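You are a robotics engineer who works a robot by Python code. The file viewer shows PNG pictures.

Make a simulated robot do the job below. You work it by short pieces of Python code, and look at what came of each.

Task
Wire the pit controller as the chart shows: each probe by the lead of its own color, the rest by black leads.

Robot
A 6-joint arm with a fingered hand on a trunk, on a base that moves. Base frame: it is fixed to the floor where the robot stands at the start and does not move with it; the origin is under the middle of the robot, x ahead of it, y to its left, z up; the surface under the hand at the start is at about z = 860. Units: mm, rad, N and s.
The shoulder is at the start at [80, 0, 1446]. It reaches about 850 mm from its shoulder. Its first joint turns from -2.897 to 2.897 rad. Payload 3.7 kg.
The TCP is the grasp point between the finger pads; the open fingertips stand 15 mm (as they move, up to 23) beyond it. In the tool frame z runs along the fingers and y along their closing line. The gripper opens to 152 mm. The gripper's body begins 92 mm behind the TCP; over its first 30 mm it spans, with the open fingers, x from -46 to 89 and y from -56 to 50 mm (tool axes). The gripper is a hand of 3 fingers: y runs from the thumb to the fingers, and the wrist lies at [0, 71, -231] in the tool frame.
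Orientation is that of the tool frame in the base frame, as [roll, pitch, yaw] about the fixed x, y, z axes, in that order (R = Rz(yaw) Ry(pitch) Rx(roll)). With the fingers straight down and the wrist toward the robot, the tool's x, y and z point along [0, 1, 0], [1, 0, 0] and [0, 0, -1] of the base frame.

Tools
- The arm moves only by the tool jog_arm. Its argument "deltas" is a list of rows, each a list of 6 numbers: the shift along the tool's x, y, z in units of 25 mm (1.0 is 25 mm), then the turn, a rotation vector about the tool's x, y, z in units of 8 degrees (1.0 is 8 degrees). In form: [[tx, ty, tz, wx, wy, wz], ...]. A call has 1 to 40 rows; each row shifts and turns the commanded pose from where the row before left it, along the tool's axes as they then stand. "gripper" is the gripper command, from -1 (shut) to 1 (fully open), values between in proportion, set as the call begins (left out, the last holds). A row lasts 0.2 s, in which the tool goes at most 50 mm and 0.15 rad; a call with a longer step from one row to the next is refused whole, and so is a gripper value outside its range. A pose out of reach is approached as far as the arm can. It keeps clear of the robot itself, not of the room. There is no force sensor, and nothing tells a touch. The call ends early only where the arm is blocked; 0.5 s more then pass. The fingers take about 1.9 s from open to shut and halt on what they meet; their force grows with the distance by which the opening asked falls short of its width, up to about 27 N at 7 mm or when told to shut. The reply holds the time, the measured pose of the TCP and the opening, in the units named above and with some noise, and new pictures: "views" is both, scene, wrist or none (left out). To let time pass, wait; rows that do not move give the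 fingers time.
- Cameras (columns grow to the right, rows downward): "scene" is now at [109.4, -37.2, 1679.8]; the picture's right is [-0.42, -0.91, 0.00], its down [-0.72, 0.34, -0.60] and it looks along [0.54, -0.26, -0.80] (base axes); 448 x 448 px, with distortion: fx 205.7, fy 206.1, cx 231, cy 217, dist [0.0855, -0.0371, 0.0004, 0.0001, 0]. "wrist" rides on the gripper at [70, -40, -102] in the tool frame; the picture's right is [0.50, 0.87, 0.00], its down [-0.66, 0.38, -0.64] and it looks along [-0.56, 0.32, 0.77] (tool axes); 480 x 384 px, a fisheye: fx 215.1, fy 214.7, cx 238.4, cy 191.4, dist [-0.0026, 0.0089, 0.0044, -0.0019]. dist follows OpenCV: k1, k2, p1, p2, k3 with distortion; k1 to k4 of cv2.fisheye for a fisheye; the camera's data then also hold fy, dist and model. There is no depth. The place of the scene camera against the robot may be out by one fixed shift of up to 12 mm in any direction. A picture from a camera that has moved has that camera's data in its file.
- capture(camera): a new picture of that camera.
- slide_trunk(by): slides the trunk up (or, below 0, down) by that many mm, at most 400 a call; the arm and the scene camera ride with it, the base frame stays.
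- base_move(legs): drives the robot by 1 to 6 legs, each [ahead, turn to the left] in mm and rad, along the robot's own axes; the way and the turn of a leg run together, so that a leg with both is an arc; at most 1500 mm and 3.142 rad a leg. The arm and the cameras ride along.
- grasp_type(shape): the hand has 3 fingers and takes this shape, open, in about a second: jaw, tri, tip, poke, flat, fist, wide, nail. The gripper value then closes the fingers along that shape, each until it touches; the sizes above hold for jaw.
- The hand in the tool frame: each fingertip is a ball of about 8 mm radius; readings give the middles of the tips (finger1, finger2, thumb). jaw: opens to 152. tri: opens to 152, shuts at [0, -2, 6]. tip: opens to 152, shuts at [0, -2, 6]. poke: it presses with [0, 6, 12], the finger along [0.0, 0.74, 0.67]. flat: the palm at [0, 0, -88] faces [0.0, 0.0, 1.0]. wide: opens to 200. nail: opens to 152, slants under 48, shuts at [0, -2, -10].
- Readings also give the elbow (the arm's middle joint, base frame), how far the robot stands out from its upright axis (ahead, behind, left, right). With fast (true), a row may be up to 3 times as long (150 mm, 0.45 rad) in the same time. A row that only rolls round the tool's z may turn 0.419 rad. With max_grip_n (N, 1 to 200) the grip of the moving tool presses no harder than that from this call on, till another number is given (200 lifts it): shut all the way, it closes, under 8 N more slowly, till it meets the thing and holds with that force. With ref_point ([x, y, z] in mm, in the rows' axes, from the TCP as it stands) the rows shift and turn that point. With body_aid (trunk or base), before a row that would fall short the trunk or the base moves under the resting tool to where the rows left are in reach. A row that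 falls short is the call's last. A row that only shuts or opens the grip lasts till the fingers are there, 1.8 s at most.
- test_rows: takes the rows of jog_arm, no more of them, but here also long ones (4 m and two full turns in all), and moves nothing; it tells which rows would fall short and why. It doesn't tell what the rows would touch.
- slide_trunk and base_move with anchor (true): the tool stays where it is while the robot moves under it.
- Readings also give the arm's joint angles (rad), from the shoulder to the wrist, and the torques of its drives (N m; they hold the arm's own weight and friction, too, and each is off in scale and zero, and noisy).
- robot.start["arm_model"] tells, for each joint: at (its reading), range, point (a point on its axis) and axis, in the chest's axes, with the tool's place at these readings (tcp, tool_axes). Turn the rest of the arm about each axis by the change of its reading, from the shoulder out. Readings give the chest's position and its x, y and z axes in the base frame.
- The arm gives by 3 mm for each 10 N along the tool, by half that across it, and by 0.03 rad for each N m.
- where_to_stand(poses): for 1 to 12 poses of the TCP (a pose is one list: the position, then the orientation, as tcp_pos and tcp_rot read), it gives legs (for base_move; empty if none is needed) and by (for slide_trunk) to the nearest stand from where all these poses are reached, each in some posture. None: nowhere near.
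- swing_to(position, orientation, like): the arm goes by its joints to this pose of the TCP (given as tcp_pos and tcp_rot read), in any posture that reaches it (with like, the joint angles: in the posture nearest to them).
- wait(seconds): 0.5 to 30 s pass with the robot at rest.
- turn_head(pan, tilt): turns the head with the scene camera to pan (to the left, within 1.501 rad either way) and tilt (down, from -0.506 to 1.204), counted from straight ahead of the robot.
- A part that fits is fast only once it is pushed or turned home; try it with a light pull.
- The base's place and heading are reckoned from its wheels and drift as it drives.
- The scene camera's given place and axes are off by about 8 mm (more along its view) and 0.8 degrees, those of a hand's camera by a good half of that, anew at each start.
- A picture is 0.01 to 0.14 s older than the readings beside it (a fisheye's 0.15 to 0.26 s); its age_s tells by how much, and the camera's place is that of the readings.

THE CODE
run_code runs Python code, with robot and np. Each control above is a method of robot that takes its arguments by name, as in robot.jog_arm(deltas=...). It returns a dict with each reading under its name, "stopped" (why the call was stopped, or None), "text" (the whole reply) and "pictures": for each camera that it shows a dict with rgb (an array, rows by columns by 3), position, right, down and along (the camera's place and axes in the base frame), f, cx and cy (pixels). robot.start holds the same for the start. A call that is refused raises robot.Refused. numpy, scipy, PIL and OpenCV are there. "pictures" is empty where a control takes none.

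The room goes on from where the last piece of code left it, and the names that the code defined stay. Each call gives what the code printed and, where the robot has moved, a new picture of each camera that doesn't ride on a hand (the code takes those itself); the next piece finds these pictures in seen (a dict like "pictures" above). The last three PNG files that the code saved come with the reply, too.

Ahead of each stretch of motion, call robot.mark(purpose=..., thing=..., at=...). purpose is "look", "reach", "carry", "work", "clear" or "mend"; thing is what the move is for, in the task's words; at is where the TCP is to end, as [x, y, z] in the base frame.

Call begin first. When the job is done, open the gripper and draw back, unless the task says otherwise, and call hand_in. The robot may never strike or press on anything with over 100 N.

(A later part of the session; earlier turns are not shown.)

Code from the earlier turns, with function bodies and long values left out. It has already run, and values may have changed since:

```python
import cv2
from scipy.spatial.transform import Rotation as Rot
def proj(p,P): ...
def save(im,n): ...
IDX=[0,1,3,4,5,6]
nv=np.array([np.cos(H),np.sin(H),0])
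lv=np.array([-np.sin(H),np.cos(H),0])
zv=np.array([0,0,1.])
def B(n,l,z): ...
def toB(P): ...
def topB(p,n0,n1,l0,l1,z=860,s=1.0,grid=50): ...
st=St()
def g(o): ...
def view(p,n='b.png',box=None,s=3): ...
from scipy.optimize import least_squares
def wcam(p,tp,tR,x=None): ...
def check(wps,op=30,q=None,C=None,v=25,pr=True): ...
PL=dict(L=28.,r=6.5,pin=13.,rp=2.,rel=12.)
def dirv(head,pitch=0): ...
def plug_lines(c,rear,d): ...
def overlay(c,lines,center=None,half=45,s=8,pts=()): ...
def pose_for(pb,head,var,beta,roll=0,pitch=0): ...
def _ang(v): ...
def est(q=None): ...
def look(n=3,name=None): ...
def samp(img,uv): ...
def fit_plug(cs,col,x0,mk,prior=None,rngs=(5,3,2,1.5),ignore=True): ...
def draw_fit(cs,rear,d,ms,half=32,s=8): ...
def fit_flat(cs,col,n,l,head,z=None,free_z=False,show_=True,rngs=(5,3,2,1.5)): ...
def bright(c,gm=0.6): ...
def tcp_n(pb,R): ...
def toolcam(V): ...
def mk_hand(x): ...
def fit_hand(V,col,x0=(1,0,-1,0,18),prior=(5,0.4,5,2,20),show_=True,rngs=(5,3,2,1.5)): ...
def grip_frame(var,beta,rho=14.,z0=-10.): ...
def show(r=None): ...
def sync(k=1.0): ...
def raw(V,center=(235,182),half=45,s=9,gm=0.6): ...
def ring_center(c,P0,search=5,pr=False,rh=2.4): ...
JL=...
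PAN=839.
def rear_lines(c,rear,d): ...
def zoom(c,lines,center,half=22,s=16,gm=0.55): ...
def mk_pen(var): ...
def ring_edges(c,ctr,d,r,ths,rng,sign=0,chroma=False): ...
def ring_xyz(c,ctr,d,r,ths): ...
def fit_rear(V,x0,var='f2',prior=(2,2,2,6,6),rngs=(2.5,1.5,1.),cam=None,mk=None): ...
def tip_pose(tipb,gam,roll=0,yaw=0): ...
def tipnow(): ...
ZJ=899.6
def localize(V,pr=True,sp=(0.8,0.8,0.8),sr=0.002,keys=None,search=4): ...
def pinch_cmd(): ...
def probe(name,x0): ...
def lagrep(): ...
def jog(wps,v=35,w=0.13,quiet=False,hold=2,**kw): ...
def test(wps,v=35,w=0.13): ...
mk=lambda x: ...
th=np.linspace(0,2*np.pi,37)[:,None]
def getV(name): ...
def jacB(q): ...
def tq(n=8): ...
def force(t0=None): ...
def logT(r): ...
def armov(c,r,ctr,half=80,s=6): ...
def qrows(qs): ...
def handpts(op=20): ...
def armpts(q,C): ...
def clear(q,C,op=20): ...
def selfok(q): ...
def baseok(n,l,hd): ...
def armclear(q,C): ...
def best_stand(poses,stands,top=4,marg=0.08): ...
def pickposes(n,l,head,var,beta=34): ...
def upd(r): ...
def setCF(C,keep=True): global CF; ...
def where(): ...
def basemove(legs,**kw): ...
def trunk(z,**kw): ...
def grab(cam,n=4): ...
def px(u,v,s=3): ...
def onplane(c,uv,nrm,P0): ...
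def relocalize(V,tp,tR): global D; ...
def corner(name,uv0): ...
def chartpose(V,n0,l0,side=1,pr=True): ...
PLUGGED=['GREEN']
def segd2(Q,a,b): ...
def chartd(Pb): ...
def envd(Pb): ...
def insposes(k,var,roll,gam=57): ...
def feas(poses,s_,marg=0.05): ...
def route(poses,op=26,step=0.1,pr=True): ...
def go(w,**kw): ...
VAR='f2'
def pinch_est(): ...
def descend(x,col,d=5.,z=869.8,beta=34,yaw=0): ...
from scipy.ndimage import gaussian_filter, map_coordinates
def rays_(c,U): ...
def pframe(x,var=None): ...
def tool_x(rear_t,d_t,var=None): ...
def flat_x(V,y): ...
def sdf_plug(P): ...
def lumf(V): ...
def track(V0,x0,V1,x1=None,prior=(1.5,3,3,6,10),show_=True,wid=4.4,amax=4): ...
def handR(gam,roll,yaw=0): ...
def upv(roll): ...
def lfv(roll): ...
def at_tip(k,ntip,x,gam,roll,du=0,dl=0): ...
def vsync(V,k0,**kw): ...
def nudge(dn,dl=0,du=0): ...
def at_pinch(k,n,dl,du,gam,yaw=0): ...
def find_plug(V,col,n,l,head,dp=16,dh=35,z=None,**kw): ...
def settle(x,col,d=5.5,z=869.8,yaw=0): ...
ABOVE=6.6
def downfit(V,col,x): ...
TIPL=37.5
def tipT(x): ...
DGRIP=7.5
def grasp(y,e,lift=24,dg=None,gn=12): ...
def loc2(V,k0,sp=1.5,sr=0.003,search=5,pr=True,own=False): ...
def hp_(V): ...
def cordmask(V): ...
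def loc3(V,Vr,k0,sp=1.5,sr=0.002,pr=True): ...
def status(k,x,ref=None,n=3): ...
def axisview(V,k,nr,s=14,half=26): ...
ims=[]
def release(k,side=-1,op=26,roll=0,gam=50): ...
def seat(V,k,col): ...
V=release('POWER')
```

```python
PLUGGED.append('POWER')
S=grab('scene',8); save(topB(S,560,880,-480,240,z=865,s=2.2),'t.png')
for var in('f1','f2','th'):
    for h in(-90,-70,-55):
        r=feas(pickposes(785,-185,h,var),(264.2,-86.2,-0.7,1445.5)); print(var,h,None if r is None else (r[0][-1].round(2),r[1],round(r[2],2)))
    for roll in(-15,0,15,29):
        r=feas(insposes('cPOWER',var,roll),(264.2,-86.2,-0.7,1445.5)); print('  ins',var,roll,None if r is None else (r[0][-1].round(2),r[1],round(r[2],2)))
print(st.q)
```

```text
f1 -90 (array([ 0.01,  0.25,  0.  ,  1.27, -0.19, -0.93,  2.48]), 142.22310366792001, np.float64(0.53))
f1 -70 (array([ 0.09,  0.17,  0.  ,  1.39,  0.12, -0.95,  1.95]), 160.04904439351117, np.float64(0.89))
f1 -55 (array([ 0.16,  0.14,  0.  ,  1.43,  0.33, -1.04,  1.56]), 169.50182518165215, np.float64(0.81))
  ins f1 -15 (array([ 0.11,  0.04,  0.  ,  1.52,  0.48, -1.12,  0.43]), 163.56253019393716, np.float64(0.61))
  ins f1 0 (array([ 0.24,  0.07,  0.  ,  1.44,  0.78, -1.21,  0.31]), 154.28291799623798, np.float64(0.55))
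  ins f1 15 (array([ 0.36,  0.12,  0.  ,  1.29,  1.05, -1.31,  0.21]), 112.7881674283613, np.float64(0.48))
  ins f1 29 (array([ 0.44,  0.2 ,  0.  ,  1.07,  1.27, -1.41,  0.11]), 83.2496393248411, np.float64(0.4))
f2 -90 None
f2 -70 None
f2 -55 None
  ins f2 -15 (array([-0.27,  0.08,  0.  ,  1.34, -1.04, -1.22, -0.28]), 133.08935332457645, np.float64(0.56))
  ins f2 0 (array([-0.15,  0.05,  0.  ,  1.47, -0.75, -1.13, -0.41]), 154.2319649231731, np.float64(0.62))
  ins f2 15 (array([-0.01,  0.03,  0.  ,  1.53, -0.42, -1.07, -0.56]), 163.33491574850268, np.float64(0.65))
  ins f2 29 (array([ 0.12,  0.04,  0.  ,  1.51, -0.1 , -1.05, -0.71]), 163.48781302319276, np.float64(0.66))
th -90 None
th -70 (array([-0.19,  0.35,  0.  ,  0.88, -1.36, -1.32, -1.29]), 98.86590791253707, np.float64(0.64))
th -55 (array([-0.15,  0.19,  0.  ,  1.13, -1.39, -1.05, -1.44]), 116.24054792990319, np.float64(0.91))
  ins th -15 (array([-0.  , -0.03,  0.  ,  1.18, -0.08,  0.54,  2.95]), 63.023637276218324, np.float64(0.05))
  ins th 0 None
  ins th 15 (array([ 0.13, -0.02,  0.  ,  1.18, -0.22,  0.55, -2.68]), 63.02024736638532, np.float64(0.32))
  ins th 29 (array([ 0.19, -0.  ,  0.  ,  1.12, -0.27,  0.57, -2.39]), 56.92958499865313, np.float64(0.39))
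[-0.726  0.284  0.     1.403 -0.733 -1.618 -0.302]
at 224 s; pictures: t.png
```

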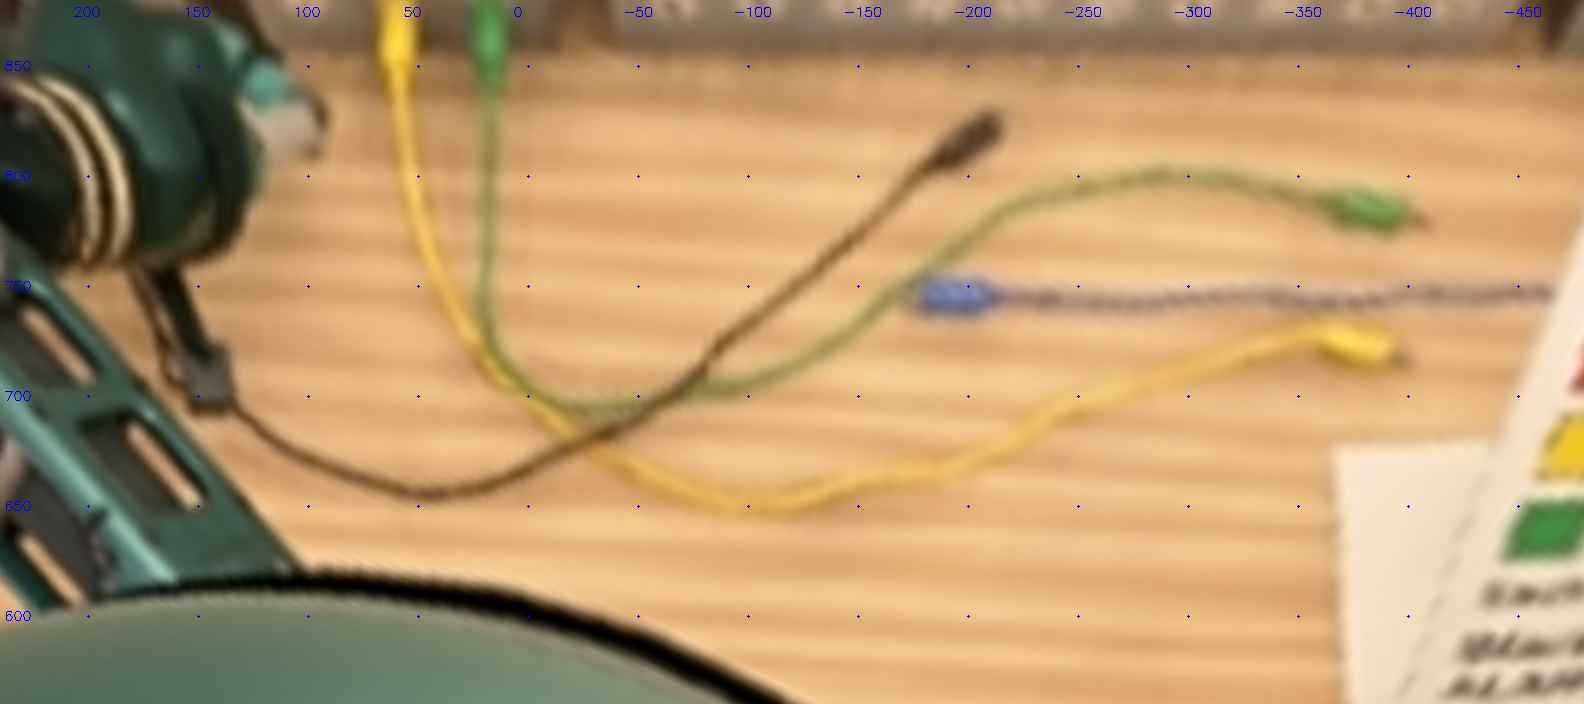

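```python
VAR='f1'; ROLL=0
pre=pose_for((788,-187,905),-55,'f1',34); v1=pose_for((775,-130,955),-50,'f1',36)
w,cl=route([v1,pre])
robot.mark(purpose='reach',thing='other plug of the black POWER lead',at=list(map(float,pre[0])))
go(w,hold=3)
V=look(4,'b0R'); x=find_plug(V,'black',787,-183,-55,dp=14,dh=20); view(V,'w.png',s=2)
```

```text
rows 29 qend [ 0.17  0.15  0.    1.55  0.31 -1.16  1.6 ] {'table': 33, 'wall': 242, 'boxes': 14, 'probes': 17, 'chart': 175, 'plugs': 25} selfok True
test(29 rows): every row is in reach
t 230.7 pinch [ 789.1 -189.1  905.5] fk-cmd [ 1.2 -2.1  0.5] [ 0.19 -0.04  0.2 ] open 26.6 rho [21.7 21.9 21.2] z [-10.3 -10.5 -10.1] tipz [921.7 904.  903.4] 
   q [0.176, 0.154, 0.0, 1.543, 0.321, -1.162, 1.587] tq [-0.53, 8.71, -0.45, 5.22, 0.12, 0.76, -0.11]
coarse [   0.53  789.5  -194.    -35.  ]
plug black rear n,l,head,z [ 793.4 -191.9  -57.7  866.1] sd [0.41 0.33 1.8  0.01] med 0.20 [21]
at 231 s; pictures: scene, fit.png, w.png
```

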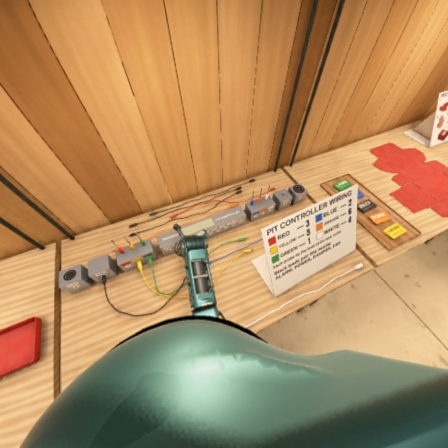

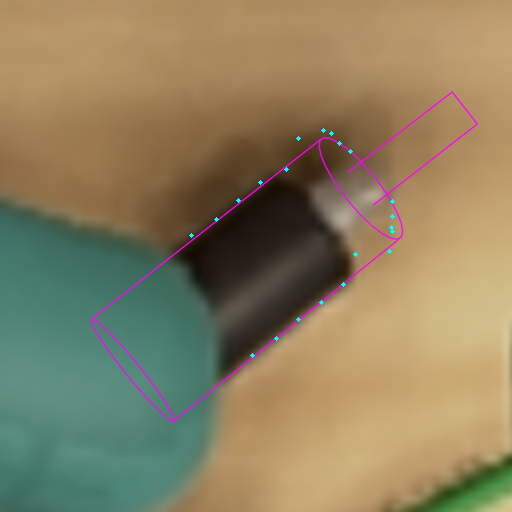

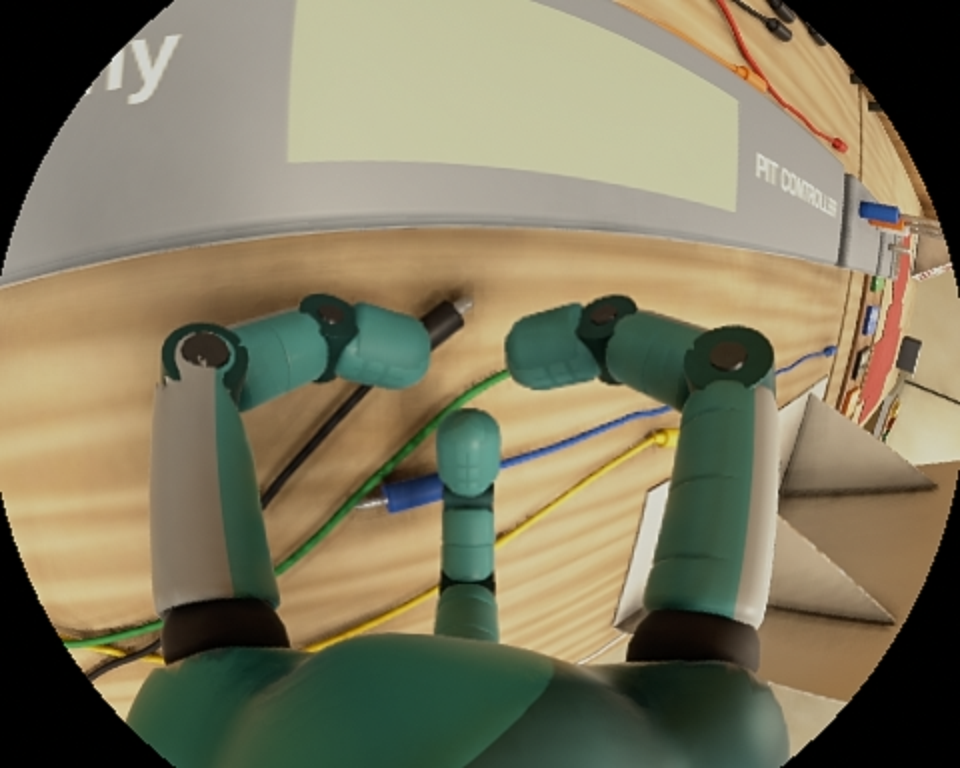

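```python
def plug_lines(c,rear,d):
    a=np.cross(d,[0.01,0.02,1.]); a/=np.linalg.norm(a); b=np.cross(d,a); t=np.linspace(0,2*np.pi,25)[:,None]; circ=np.cos(t)*a+np.sin(t)*b
    s=np.cross(d,rear-c['position']); s/=np.linalg.norm(s); L=PL['L']; r=PL['r']; e=rear+d*TIPL; rp=2.75 if TIPL<40 else 2.
    return [rear+circ*r,rear+d*L+circ*r,np.array([rear+s*r,rear+s*r+d*L]),np.array([rear-s*r,rear-s*r+d*L]),np.array([rear+d*L+s*rp,e+s*rp,e-s*rp,rear+d*L-s*rp]),np.array([rear,rear-d*30])]
x=fit_flat(V,'black',789.8,-186,-57,rngs=(2.5,2,1.5))
save(overlay(bright(V,0.7),plug_lines(V,B(x[0],x[1],x[3]),dirv(x[2])),center=proj(V,B(x[0],x[1],x[3])),half=45,s=10),'z.png')
```

```text
plug black rear n,l,head,z [ 790.2 -186.8  -57.8  866.1] sd [0.54 0.37 1.76 0.01] med 0.11 [17]
at 231 s; pictures: fit.png, z.png
```

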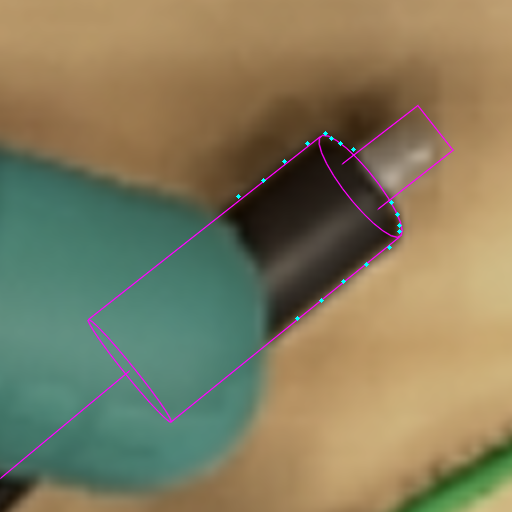

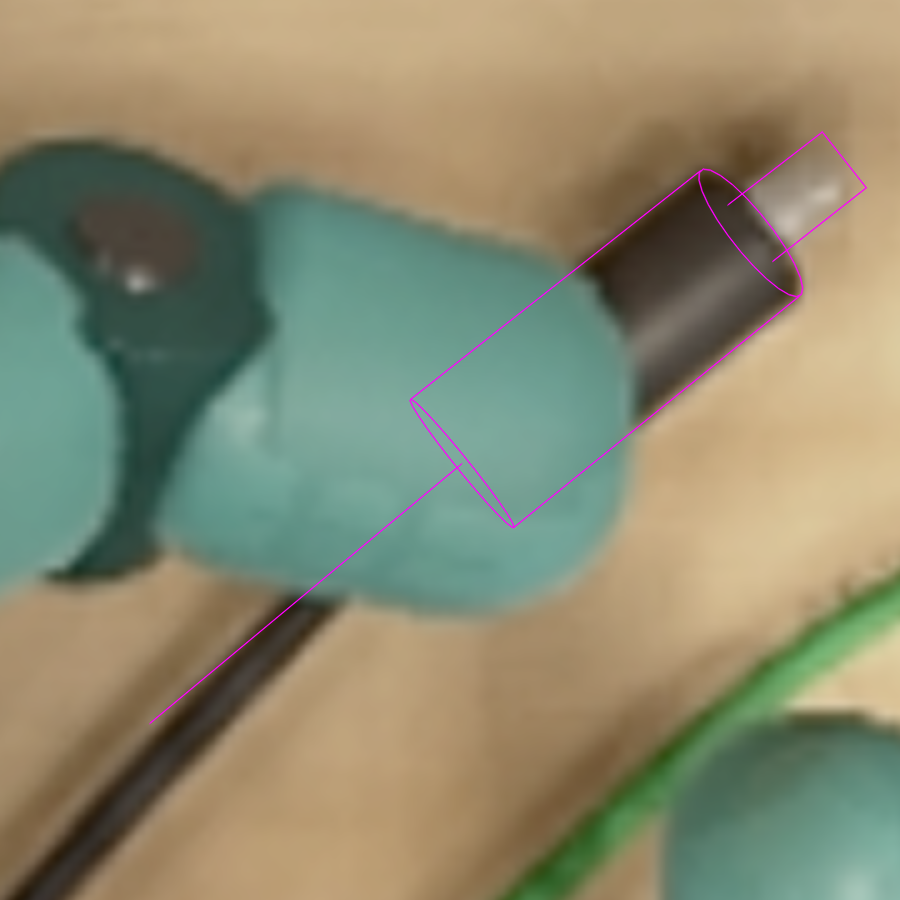

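```python
ZP=865.0
def descend(x,col,d=7.,z=869.8):
    sync(); hd=x[2]; pb=np.array([x[0]+d*np.cos(np.radians(hd)),x[1]+d*np.sin(np.radians(hd))])
    w=[pose_for((*pb,884),hd,VAR,34)+(12,),pose_for((*pb,z),hd,VAR,34)+(6,)]
    check(w,op=26); jog(w,hold=3)
    V=look(6,'down'); y,e=downfit(V,col,x); return V,y,e
def downfit(V,col,x):
    pe=toB(V['tp']+V['tR']@grip_frame(VAR,0)[0]); y=fit_flat(V,col,x[0],x[1],x[2],z=pe[2]-ABOVE,rngs=(4,3,2,1.5) if VAR=='f2' else (3,2,1.5)); dd=pe[:2]-y[:2]; h=np.radians(y[2])
    e=np.array([dd@[np.cos(h),np.sin(h)],dd@[-np.sin(h),np.cos(h)]]); print('pinch ahead of rear %.1f, left %.1f'%tuple(e)); return y,e
x=fit_flat(V,'black',790,-186.8,-56.5,z=ZP,rngs=(2.5,2,1.5)); x[2]=-56.5
Vd,y,e=descend(x,'black'); view(Vd,'w.png',s=2)
```

```text
plug black rear n,l,head,z [ 789.8 -187.4  -57.3  865. ] sd [0.58 0.4  1.94 0.01] med 0.15 [17]
ik err 0.0000 margins [2.69 1.32 1.13 2.54 0.94 1.41] maxstep 0.06 qend [ 0.18  0.18  0.    1.38  0.33 -1.02  1.57] {'table': -2, 'wall': 247, 'boxes': 11, 'probes': 135, 'chart': 172, 'plugs': 120}
t 232.7 pinch [ 794.2 -192.3  873. ] fk-cmd [0.5 1.  3.2] [ 0.02  0.27 -0.04] open 26.0 rho [21.7 20.8 21.2] z [-10.3 -10.2 -10.1] tipz [889.2 871.5 870.8] 
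   q [0.171, 0.185, 0.0, 1.379, 0.319, -1.03, 1.58] tq [-0.75, 7.86, -0.57, 3.62, 0.39, 0.45, 0.05]
plug black rear n,l,head,z [ 790.7 -187.1  -56.5  866.4] sd [0.29 0.23 1.05 0.01] med 0.21 [26]
pinch ahead of rear 6.3, left 0.1
at 233 s; pictures: scene, fit.png, w.png
```

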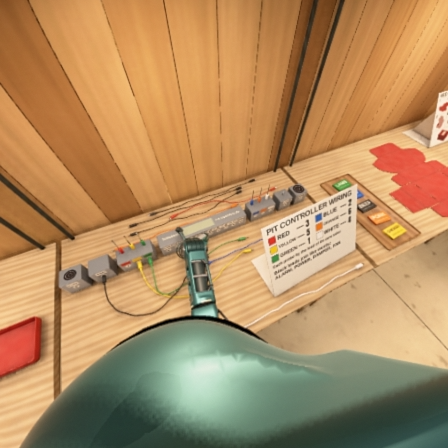

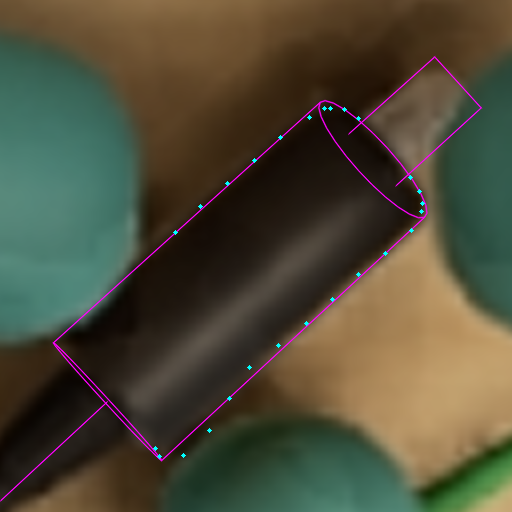

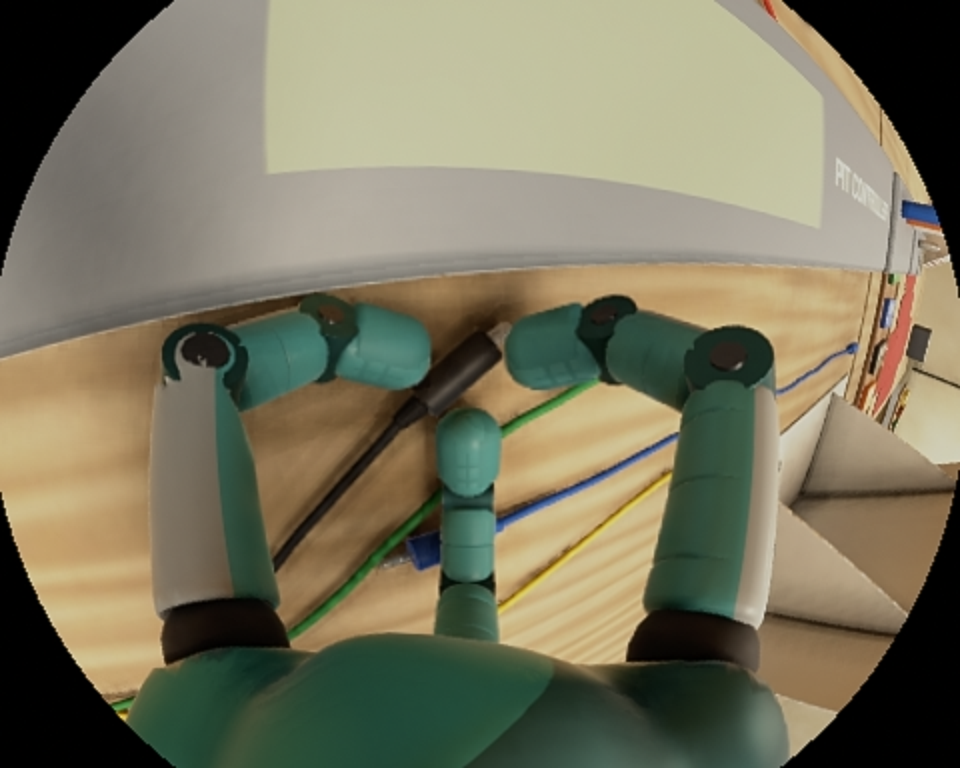

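```python
def grasp(y,e,lift=24,dg=None,gn=16,sink=2.2,f0=6):
    h=np.radians(y[2]); fw=B(np.cos(h),np.sin(h),0); lf=B(-np.sin(h),np.cos(h),0); sh=((dg or DGRIP)-e[0])*fw-e[1]*lf
    pn,G=grip_frame(VAR,34); d=toB(est()[1]@G[:,0]); dy=(y[2]-np.degrees(np.arctan2(d[1],d[0]))+180)%360-180
    R=Rot.from_euler('z',np.radians(dy)).as_matrix()@st.cR if abs(dy)>1.5 else st.cR; p=st.cp+st.cR@pn-R@pn+sh
    if np.linalg.norm(sh)>1.6 or abs(dy)>2.5: jog([((st.cp+p)/2+zv*2.5,R,5),(p+zv*1.5,R,5),(p,R,5)],hold=1,quiet=True)
    jog([(p-zv*sink,R,sink/2.9)],hold=2,gripper=g(3),max_grip_n=f0,quiet=True); print('closed',st.r['opening'],st.tips.ravel(),pinch_est().round(1))
    jog([(st.cp+zv*(lift+sink),st.cR,7)],hold=0,quiet=True); print('lifted',st.r['opening'])
    jog([],hold=2,gripper=-1,max_grip_n=gn)
    return look(5,'held')
def fit_side(V,col,x0,prior=(3,0.4,2,1.5,5),rngs=(3,2,1.5),half=36,s=11):
    c=toolcam(V); mk=mk_pen(VAR); x,sd,ms,e=fit_plug([c],col,np.array(x0,float),mk,prior=list(prior),rngs=rngs)
    print('side fit',x.round(2),'sd',sd.round(2),'med %.2f'%e,len(ms[0][0])); return x,draw_fit([bright(c,0.65)],*mk(x),ms,half=half,s=s)
print(flat_x(Vd,y).round(1))
V=grasp(y,e,dg=7.3,sink=1.5)
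xt,im=fit_side(V,'black',[-5.5,0,-5,0,36]); save(im,'fit.png'); view(V,'w.png',s=2)
```

```text
[-6.3 -0.  -6.6  0.1 33.8]
closed 10.4 [  6.2   2.4 -12.4 -14.2   7.6  -9.7  -0.2 -12.7 -10.1] [ 792.8 -192.9  871.2]
lifted 10.0
t 236.9 pinch [ 794.3 -193.3  893.5] fk-cmd [ 0.2  0.9 -0.3] [ 0.11  0.02 -0.02] open 7.8 rho [ 0.9 16.4 12.5] z [-17.9  -9.2  -9.3] tipz [904.5 892.  893.5] 
   q [0.175, 0.176, 0.0, 1.468, 0.311, -1.103, 1.602] tq [-0.28, 9.31, -0.64, 4.87, 0.12, 0.77, -0.16]
side fit [-4.64  0.01 -5.05  0.23 35.6 ] sd [0.46 0.38 1.23 1.32 3.13] med 0.03 7
at 237 s; pictures: scene, fit.png, w.png
```

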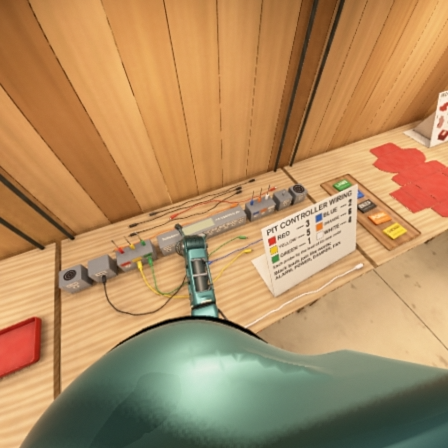

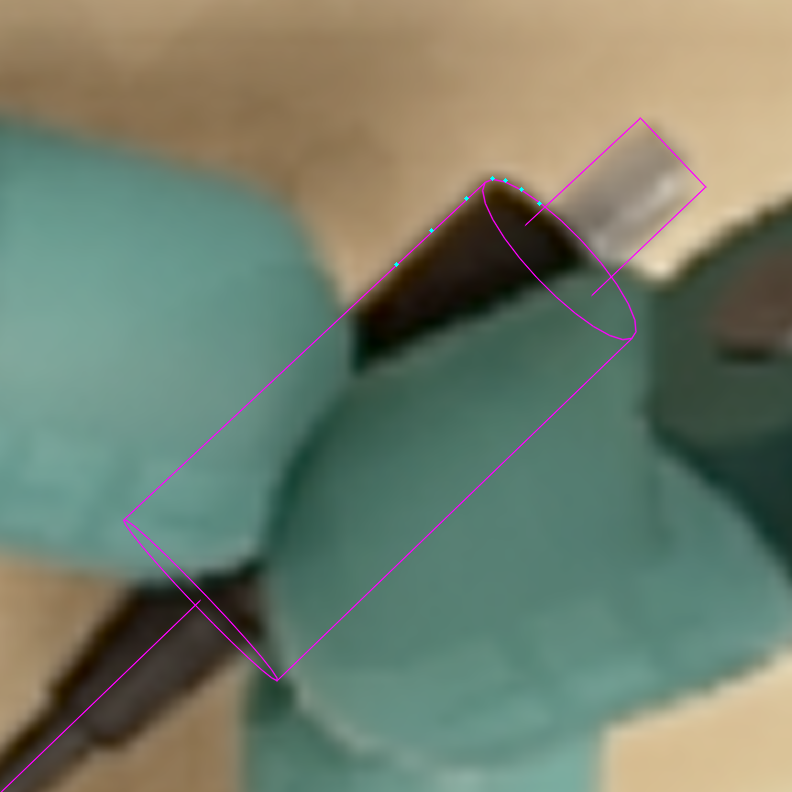

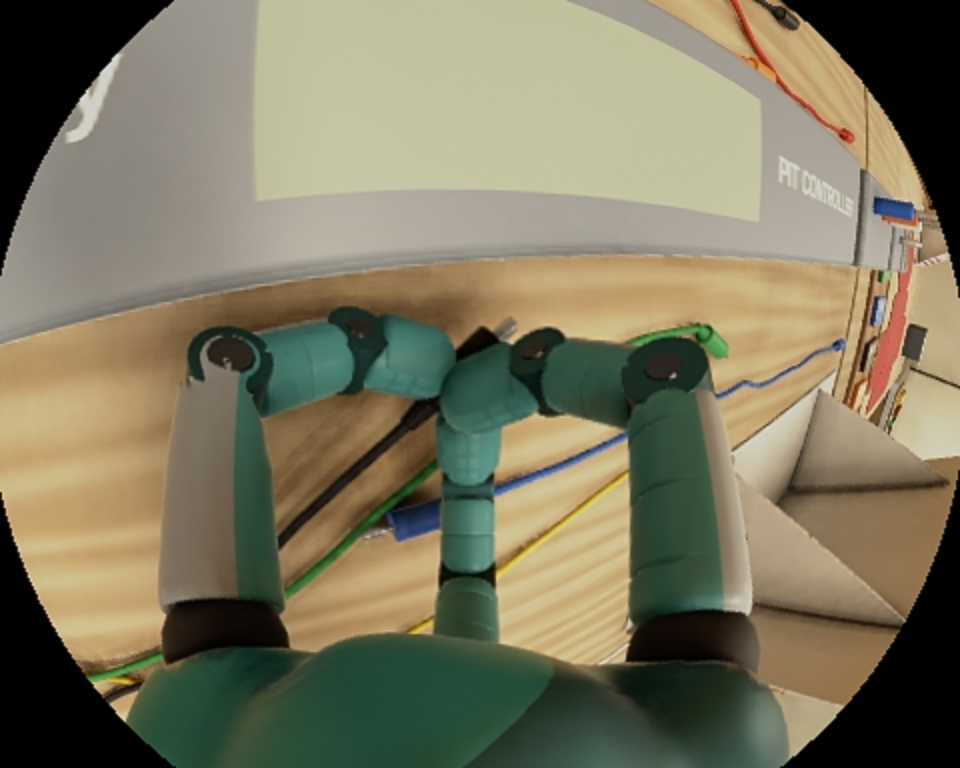

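```python
def side_pts(c,x):
    rear,d=mk_pen(VAR)(x); s=np.cross(d,rear+14*d-c['position']); s/=np.linalg.norm(s); t=np.cross(s,d); t*=np.sign(t@(rear-c['position']))  # t: away from the camera
    rp=2.75 if TIPL<40 else 2.0; P=[];N=[];W=[]
    for sg in(1,-1):
        for a in np.arange(1.5,27.1,1.5): P.append(rear+a*d+sg*6.1*s); N.append(sg*s); W.append(1)
        for a in np.arange(31.5,TIPL-1.2,1.): P.append(rear+a*d+sg*rp*s); N.append(sg*s); W.append(0.7)
        for a in np.arange(-9.5,-2,1.2): P.append(rear+a*d+sg*(3.7+0.9*a/10.5)*s); N.append(sg*s); W.append(1)
    e=t if (rear+28*d-c['position'])@d<0 else -t   # the rim that forms the outline
    e=t if (rear+28*d-c['position'])@d<0 else -t
    for ph in np.radians([-70,-60,-50,-40,40,50,60,70]): P.append(rear+28*d+6.1*(np.cos(ph)*e+np.sin(ph)*s)); N.append(d); W.append(0.8)
    return np.array(P),np.array(N),np.array(W)
def fit_side(V,x0,prior=(3,0.4,1,3,3),rngs=(3.5,2,1.5),half=36,s=11,xp=None):
    c=toolcam(V); x=np.array(x0,float); xp=x.copy() if xp is None else np.array(xp,float); f_=V['rgb'].astype(float)+2; sm=f_.sum(2)
    teal=((f_[...,1]-f_[...,0])/sm>0.045)&(f_[...,2]>0.70*f_[...,1])&(f_[...,2]<1.2*f_[...,1]); teal=cv2.morphologyEx(teal.astype(np.uint8),cv2.MORPH_OPEN,np.ones((3,3),np.uint8)); teal=cv2.dilate(teal,np.ones((3,3),np.uint8))
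    im=np.sqrt(V['rgb']/255.)
    for rng in rngs:
        P,N,W=side_pts(c,x); uv=proj(c,P); nr=proj(c,P+0.2*N)-uv; nr/=np.linalg.norm(nr,axis=1,keepdims=True)
        ss=np.arange(-rng-0.75,rng+0.76,0.125); pr=samp(im,uv[:,None]+ss[None,:,None]*nr[:,None]); gm=np.linalg.norm(pr[:,12:]-pr[:,:-12],axis=2); smid=ss[6:-6]; j=gm.argmax(1)
        off=np.array([(np.clip(a-0.7*a[k],0,None)*(np.abs(smid-smid[k])<1)*smid).sum()/max((np.clip(a-0.7*a[k],0,None)*(np.abs(smid-smid[k])<1)).sum(),1e-9) for a,k in zip(gm,j)])
        E=uv+off[:,None]*nr; k=(gm.max(1)>0.05)&(j>0)&(j<len(smid)-1)
        for o in(-1,0,1): k&=map_coordinates(teal.astype(float),[(E+o*nr)[:,1],(E+o*nr)[:,0]],order=0)<0.5
        f=lambda y:np.r_[(((proj(c,side_pts(c,y)[0])-E)*nr).sum(1)*W)[k]/0.3,(y-xp)/np.array(prior)]
        s_=least_squares(f,x,loss='cauchy',f_scale=max(1,rng/1.5)); x=s_.x
    rear,d=mk_pen(VAR)(x); ctr=proj(c,rear+d*18); ov=overlay(bright(c,0.65),plug_lines(c,rear,d),center=ctr,half=half,s=s); x0_,y0_=int(ctr[0]-half),int(ctr[1]-half)
    for e in E[k]: cv2.circle(ov,(int((e[0]-x0_)*s+(s-1)/2),int((e[1]-y0_)*s+(s-1)/2)),2,(0,255,255),-1)
    print('side fit',x.round(2),'n',k.sum(),'med %.2f'%(np.median(np.abs(s_.fun))*0.3)); return x,ov
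def lat0():
    G=grip_frame(VAR,0)[1]; i={'f1':(1,2),'f2':(0,2),'th':(0,1)}[VAR]; return float((st.tips[i[0]]+st.tips[i[1]])@G[:,1]/2)
print('lateral from the fingers',lat0())
xt,im=fit_side(V,[-4.6,lat0(),-4.8,0,37]); save(im,'fit.png')
```

```text
lateral from the fingers -1.5264428414850126
side fit [ -3.61  -1.61  -4.49  28.9  -24.26] n 16 med 0.11
at 237 s; pictures: fit.png
```

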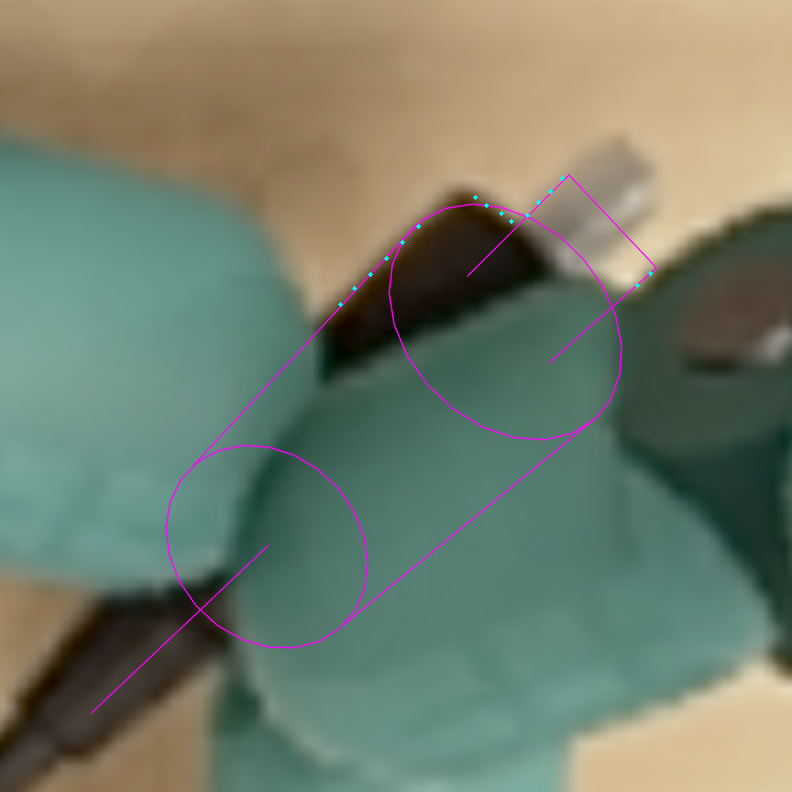

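```python
def fit_side(V,x0,prior=(3,0.4,1,3,3),rngs=(3.5,2.5,1.5,1.5),half=36,s=11,xp=None):
    c=toolcam(V); x=np.array(x0,float); xp=x.copy() if xp is None else np.array(xp,float); f_=V['rgb'].astype(float)+2; sm=f_.sum(2)
    teal=((f_[...,1]-f_[...,0])/sm>0.045)&(f_[...,2]>0.70*f_[...,1])&(f_[...,2]<1.2*f_[...,1]); teal=cv2.morphologyEx(teal.astype(np.uint8),cv2.MORPH_OPEN,np.ones((3,3),np.uint8)); teal=cv2.dilate(teal,np.ones((3,3),np.uint8))
    im=np.sqrt(V['rgb']/255.)
    for rng in rngs:
        P,N,W=side_pts(c,x); uv=proj(c,P); nr=proj(c,P+0.2*N)-uv; nr/=np.linalg.norm(nr,axis=1,keepdims=True)
        ss=np.arange(-rng-0.75,rng+0.76,0.125); pr=samp(im,uv[:,None]+ss[None,:,None]*nr[:,None]); gm=np.linalg.norm(pr[:,12:]-pr[:,:-12],axis=2); smid=ss[6:-6]; j=gm.argmax(1)
        off=np.array([(np.clip(a-0.7*a[k],0,None)*(np.abs(smid-smid[k])<1)*smid).sum()/max((np.clip(a-0.7*a[k],0,None)*(np.abs(smid-smid[k])<1)).sum(),1e-9) for a,k in zip(gm,j)])
        E=uv+off[:,None]*nr; k=(gm.max(1)>0.04)&(j>0)&(j<len(smid)-1)
        for o in(-1,0,1): k&=map_coordinates(teal.astype(float),[(E+o*nr)[:,1],(E+o*nr)[:,0]],order=0)<0.5
        sc=max(1,rng/1.5)
        def f(y):
            r=(((proj(c,side_pts(c,y)[0])-E)*nr).sum(1)*W)[k]/0.4
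            return np.r_[np.sign(r)*sc*np.sqrt(np.log1p((r/sc)**2)),(y-xp)/np.array(prior)]
        s_=least_squares(f,x); x=s_.x
    rear,d=mk_pen(VAR)(x); ctr=proj(c,rear+d*16); ov=overlay(bright(c,0.65),plug_lines(c,rear,d),center=ctr,half=half,s=s); x0_,y0_=int(ctr[0]-half),int(ctr[1]-half)
    for e in E[k]: cv2.circle(ov,(int((e[0]-x0_)*s+(s-1)/2),int((e[1]-y0_)*s+(s-1)/2)),2,(0,255,255),-1)
    print('side fit',x.round(2),'n',k.sum(),'med %.2f'%(np.median(np.abs(s_.fun))*0.4)); return x,ov
xt,im=fit_side(V,[-4.6,lat0(),-4.8,2,37],xp=[-4.6,lat0(),-4.8,0,37],half=42,s=10); save(im,'fit.png')
```

```text
side fit [-4.15 -1.23 -6.7   0.44 35.37] n 33 med 0.18
at 237 s; pictures: fit.png
```

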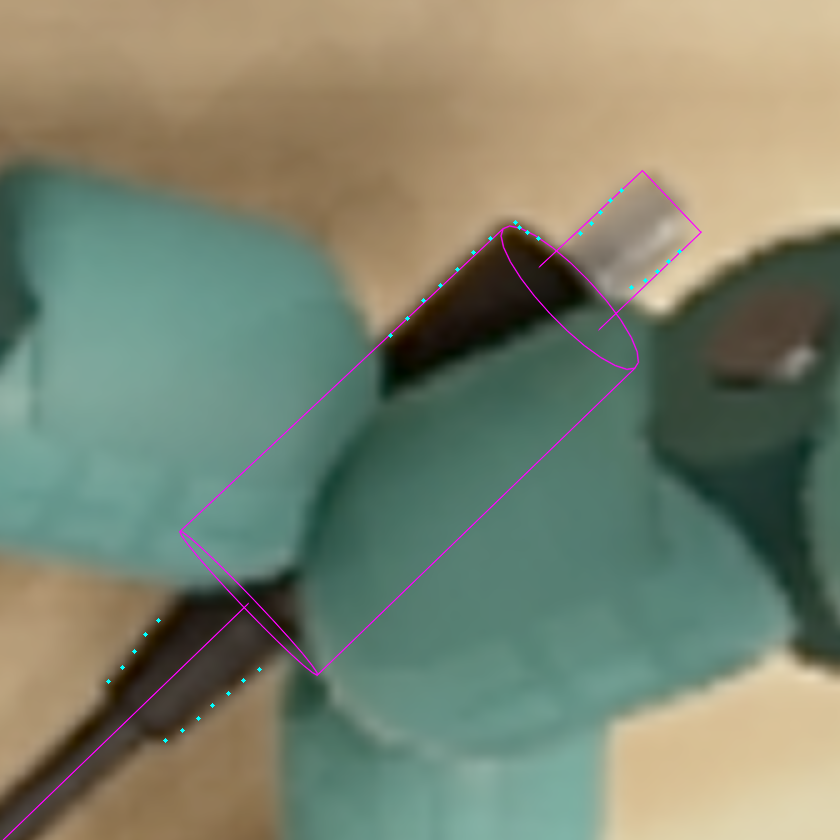

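```python
xh=np.array([-4.2,-1.0,-6.3,0.3,35.5]); ROLL=-12; K='cPOWER'
hov=at_tip(K,829,xh,44,ROLL)
v1=pose_for((778,-150,912),-28,'f1',38,-4)
w,cl=route([v1,hov],op=10)
robot.mark(purpose='carry',thing='black lead plug to the POWER jack of the controller',at=list(map(float,hov[0])))
go(w,hold=3)
V=look(5,'pre'); tp,tR=vsync(V,K,sp=2.5,search=6,own=True); VPRE=wcam(V,tp,tR); view(V,'w.png',s=2)
xt,im=fit_side(V,xh,xp=[-4.2,lat0(),-5.5,0,36],half=42,s=10); save(im,'fit.png')
```

```text
rows 10 qend [ 0.1   0.09  0.    1.57  0.44 -1.39  0.65] {'table': 22, 'wall': 253, 'boxes': 10, 'probes': 93, 'chart': 175, 'plugs': 63} selfok True
test(10 rows): every row is in reach
t 239.6 pinch [ 794.5 -103.7  899.4] fk-cmd [-0.7  1.6 -1.4] [0.29 0.36 0.09] open 7.4 rho [ 0.9 16.4 12.5] z [-18.   -9.2  -9.3] tipz [909.2 900.7 897.4] 
   q [0.103, 0.098, 0.0, 1.557, 0.44, -1.393, 0.644] tq [0.04, 8.61, -0.64, 5.11, 0.42, 0.49, -0.11]
loc2 [ 0.97  1.02 -0.08] [-0.01  0.    0.01] [('cALARM', [-0.0, 0.0]), ('cPOWER', [0.0, -0.0])]
base [ 265.1  -85.3 1445.5] hd -0.7
side fit [-3.86 -1.48 -6.39 -2.2  33.82] n 26 med 0.20
at 240 s; pictures: scene, w.png, fit.png
```

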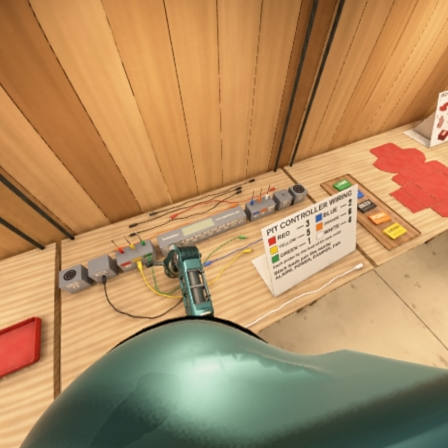

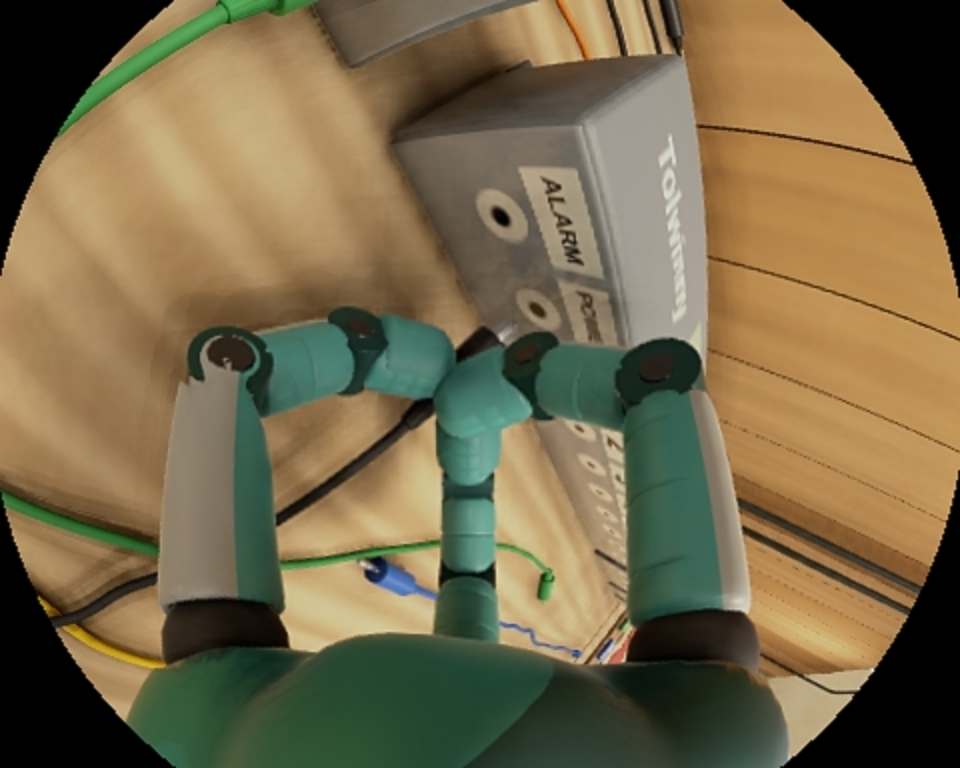

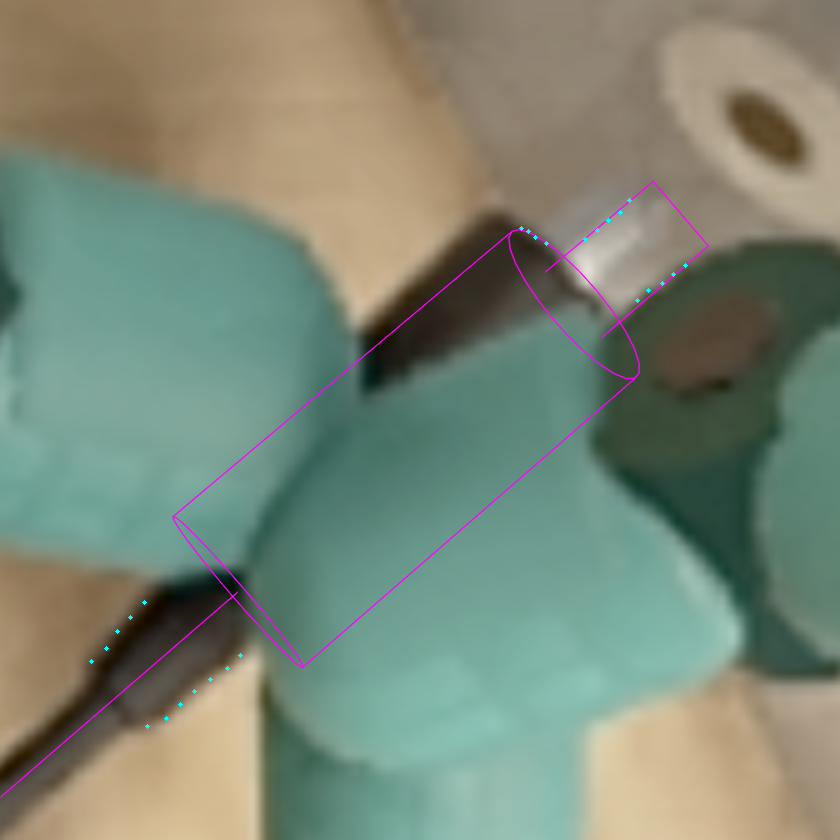

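```python
WPIN=0.
_sp=side_pts
def side_pts(c,x):
    P,N,W=_sp(c,x); W=np.where(W==0.7,WPIN,W); return P,N,W
xt,im=fit_side(V,[-4.2,-1.2,-6.9,2,36],xp=[-4.2,lat0(),-5.8,0,36],half=42,s=10); save(im,'fit.png')
def tipinfo(V,x,k):
    tp,tR=V['loc']; r_,d_=mk_pen(VAR)(x); U=np.array([nv,lfv(ROLL),upv(ROLL)]); T=tp+tR@(r_+TIPL*d_); c=wcam(V,tp,tR); v=T-c['position']; v/=np.linalg.norm(v)
    print('tip',(U@(T-B(0,JL[k],ZJ))).round(2),'sight',(U@v).round(2),'dir',np.degrees(np.arcsin(U@(tR@d_))[1:]).round(1))
V['loc']=(tp,tR); tipinfo(V,xt,K)
```

```text
side fit [-3.93 -1.38 -6.95  1.13 34.76] n 31 med 0.11
tip [829.7    3.06  -1.2 ] sight [ 0.44 -0.5  -0.75] dir [1.  8.9]
at 240 s; pictures: fit.png
```

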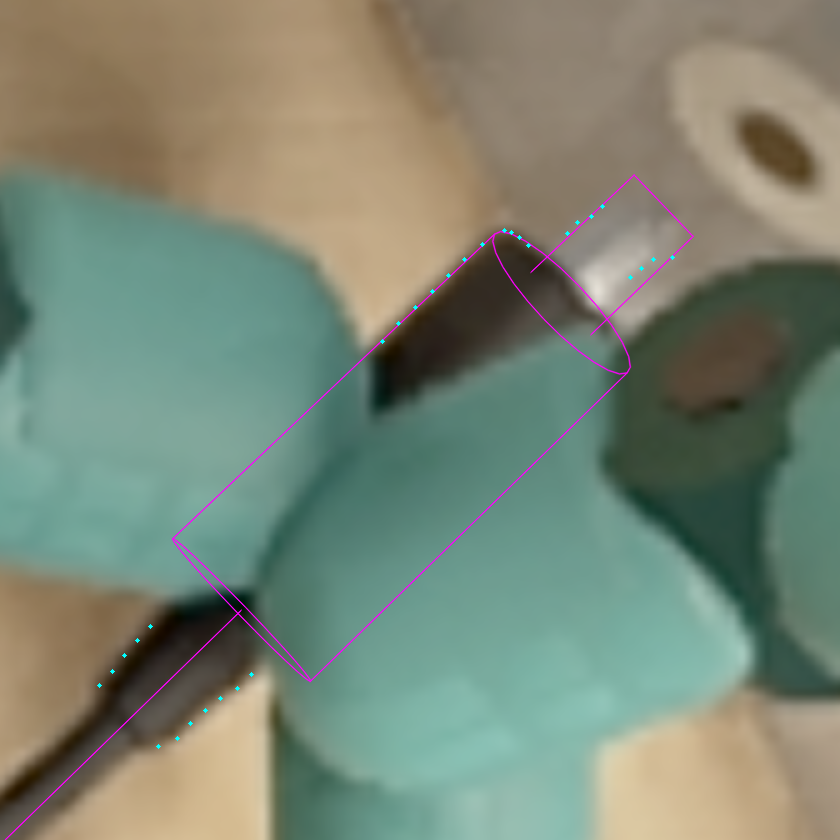

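```python
def status(k,x,ref=None,n=4,xp=None):
    V=look(n,'ins'); tp,tR=loc3(V,VPRE,k,pr=False); V['loc']=(tp,tR); pin=toB(tp+tR@grip_frame(VAR,0)[0]); im=None
    if ref is not None:
        if VAR=='f2': x,im=track(ref[0],ref[1],V,x,prior=(1,2,2,4,8))
        else:
            x,im=fit_side(V,x,xp=xp,rngs=(3,2,1.5,1.5),half=42,s=10)
    r_,d_=mk_pen(VAR)(x); J=B(0,JL[k],ZJ); U=np.array([nv,lfv(ROLL),upv(ROLL)]); dB=U@(tR@d_); st.tip=U@(tp+tR@(r_+TIPL*d_)-J); st.pin=U@(B(*pin)-J); st.lag=U@(tp-st.cp)
    print('  pinch',st.pin.round(1),'tip',st.tip.round(1),'pitch %.1f yaw %.1f'%(np.degrees(np.arcsin(dB[2])),np.degrees(np.arcsin(dB[1]))),'lag',st.lag.round(1),'F',force(),'tips',st.tips.ravel())
    return V,x,im
def holeview(V,k,x,half=22,s=18):
    tp,tR=V['loc']; c=wcam(V,tp,tR); J=B(PAN,JL[k],ZJ); cir=lambda P,r:P+r*(np.cos(th)*lv+np.sin(th)*zv); r_,d_=mk_pen(VAR)(x)
    ctr=proj(c,J)*0.5+0.5*proj(c,tp+tR@(r_+28*d_))
    return np.hstack([overlay(bright(c,0.7),[cir(J,9.2),cir(J,3.2 if TIPL<40 else 2.45)]+plug_lines(c,tp+tR@r_,tR@d_)[1:5],center=ctr,half=half,s=s),overlay(bright(c,0.7),[np.array([J,J])],center=ctr,half=half,s=s)])
XP=np.array([-4.2,lat0(),-5.8,0,36])
robot.mark(purpose='work',thing='black lead plug into the POWER jack of the controller',at=list(map(float,nudge(22))))
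jog([(nudge(6.3,-3.0,1.2),st.cR,4)],hold=3,quiet=True); T0q=np.array(st.r['joint torques'])[IDX]
V,xt,im=status(K,xt,1,xp=XP); save(holeview(V,K,xt),'z.png')
```

```text
side fit [-4.01 -1.37 -7.    0.99 34.43] n 31 med 0.12
  pinch [801.9   1.    2.6] tip [836.1   0.2   1.1] pitch 9.3 yaw 0.8 lag [0.1 0.2 0.9] F [0. 0. 0.] tips [ -0.9  -0.2 -18.  -14.3   8.   -9.2   0.4 -12.5  -9.3]
at 241 s; pictures: scene, z.png
```

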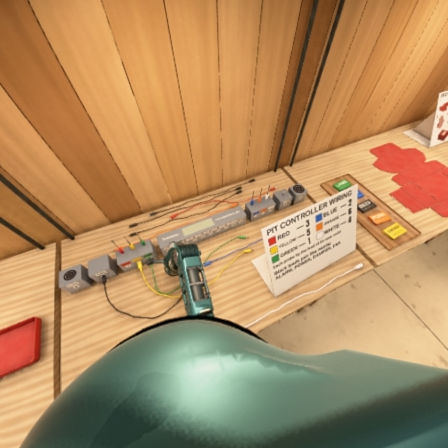

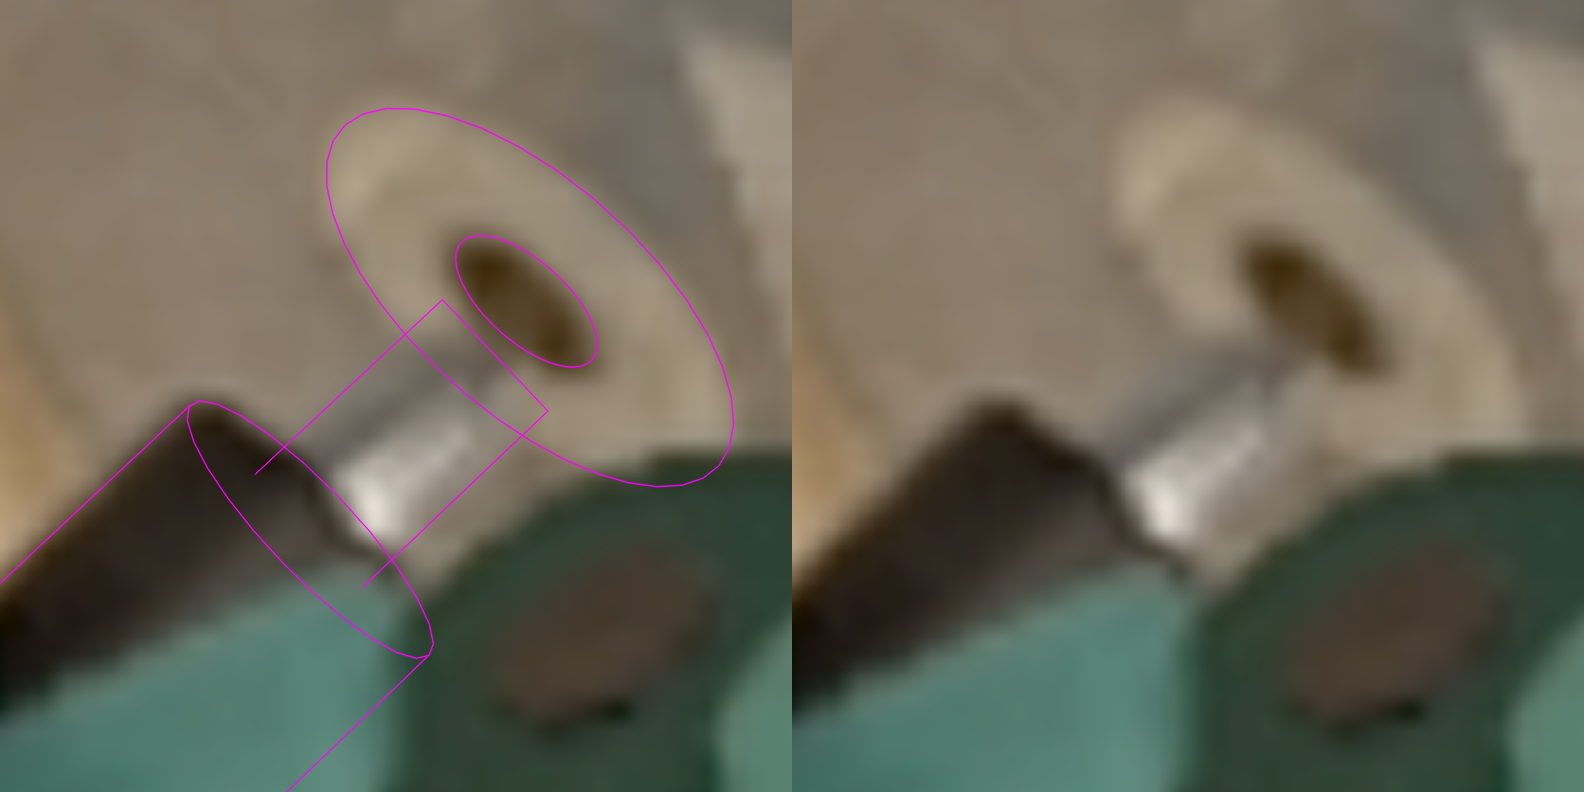

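```python
jog([(nudge(1.5,-0.2,-1.2),st.cR,3),(nudge(7.5,-0.2,-1.0),st.cR,2)],hold=2,quiet=True)
V,xt,im=status(K,xt,1,xp=XP); save(holeview(V,K,xt),'z.png')
```

```text
side fit [-4.15 -1.36 -7.02  0.94 34.46] n 32 med 0.09
  pinch [807.1   0.3   1.1] tip [841.1  -0.5  -0.6] pitch 9.1 yaw 0.9 lag [-2.2 -0.3  0.4] F [4.  0.3 1.3] tips [ -0.9  -0.2 -18.  -14.3   8.   -9.2   0.4 -12.5  -9.3]
at 242 s; pictures: scene, z.png
```

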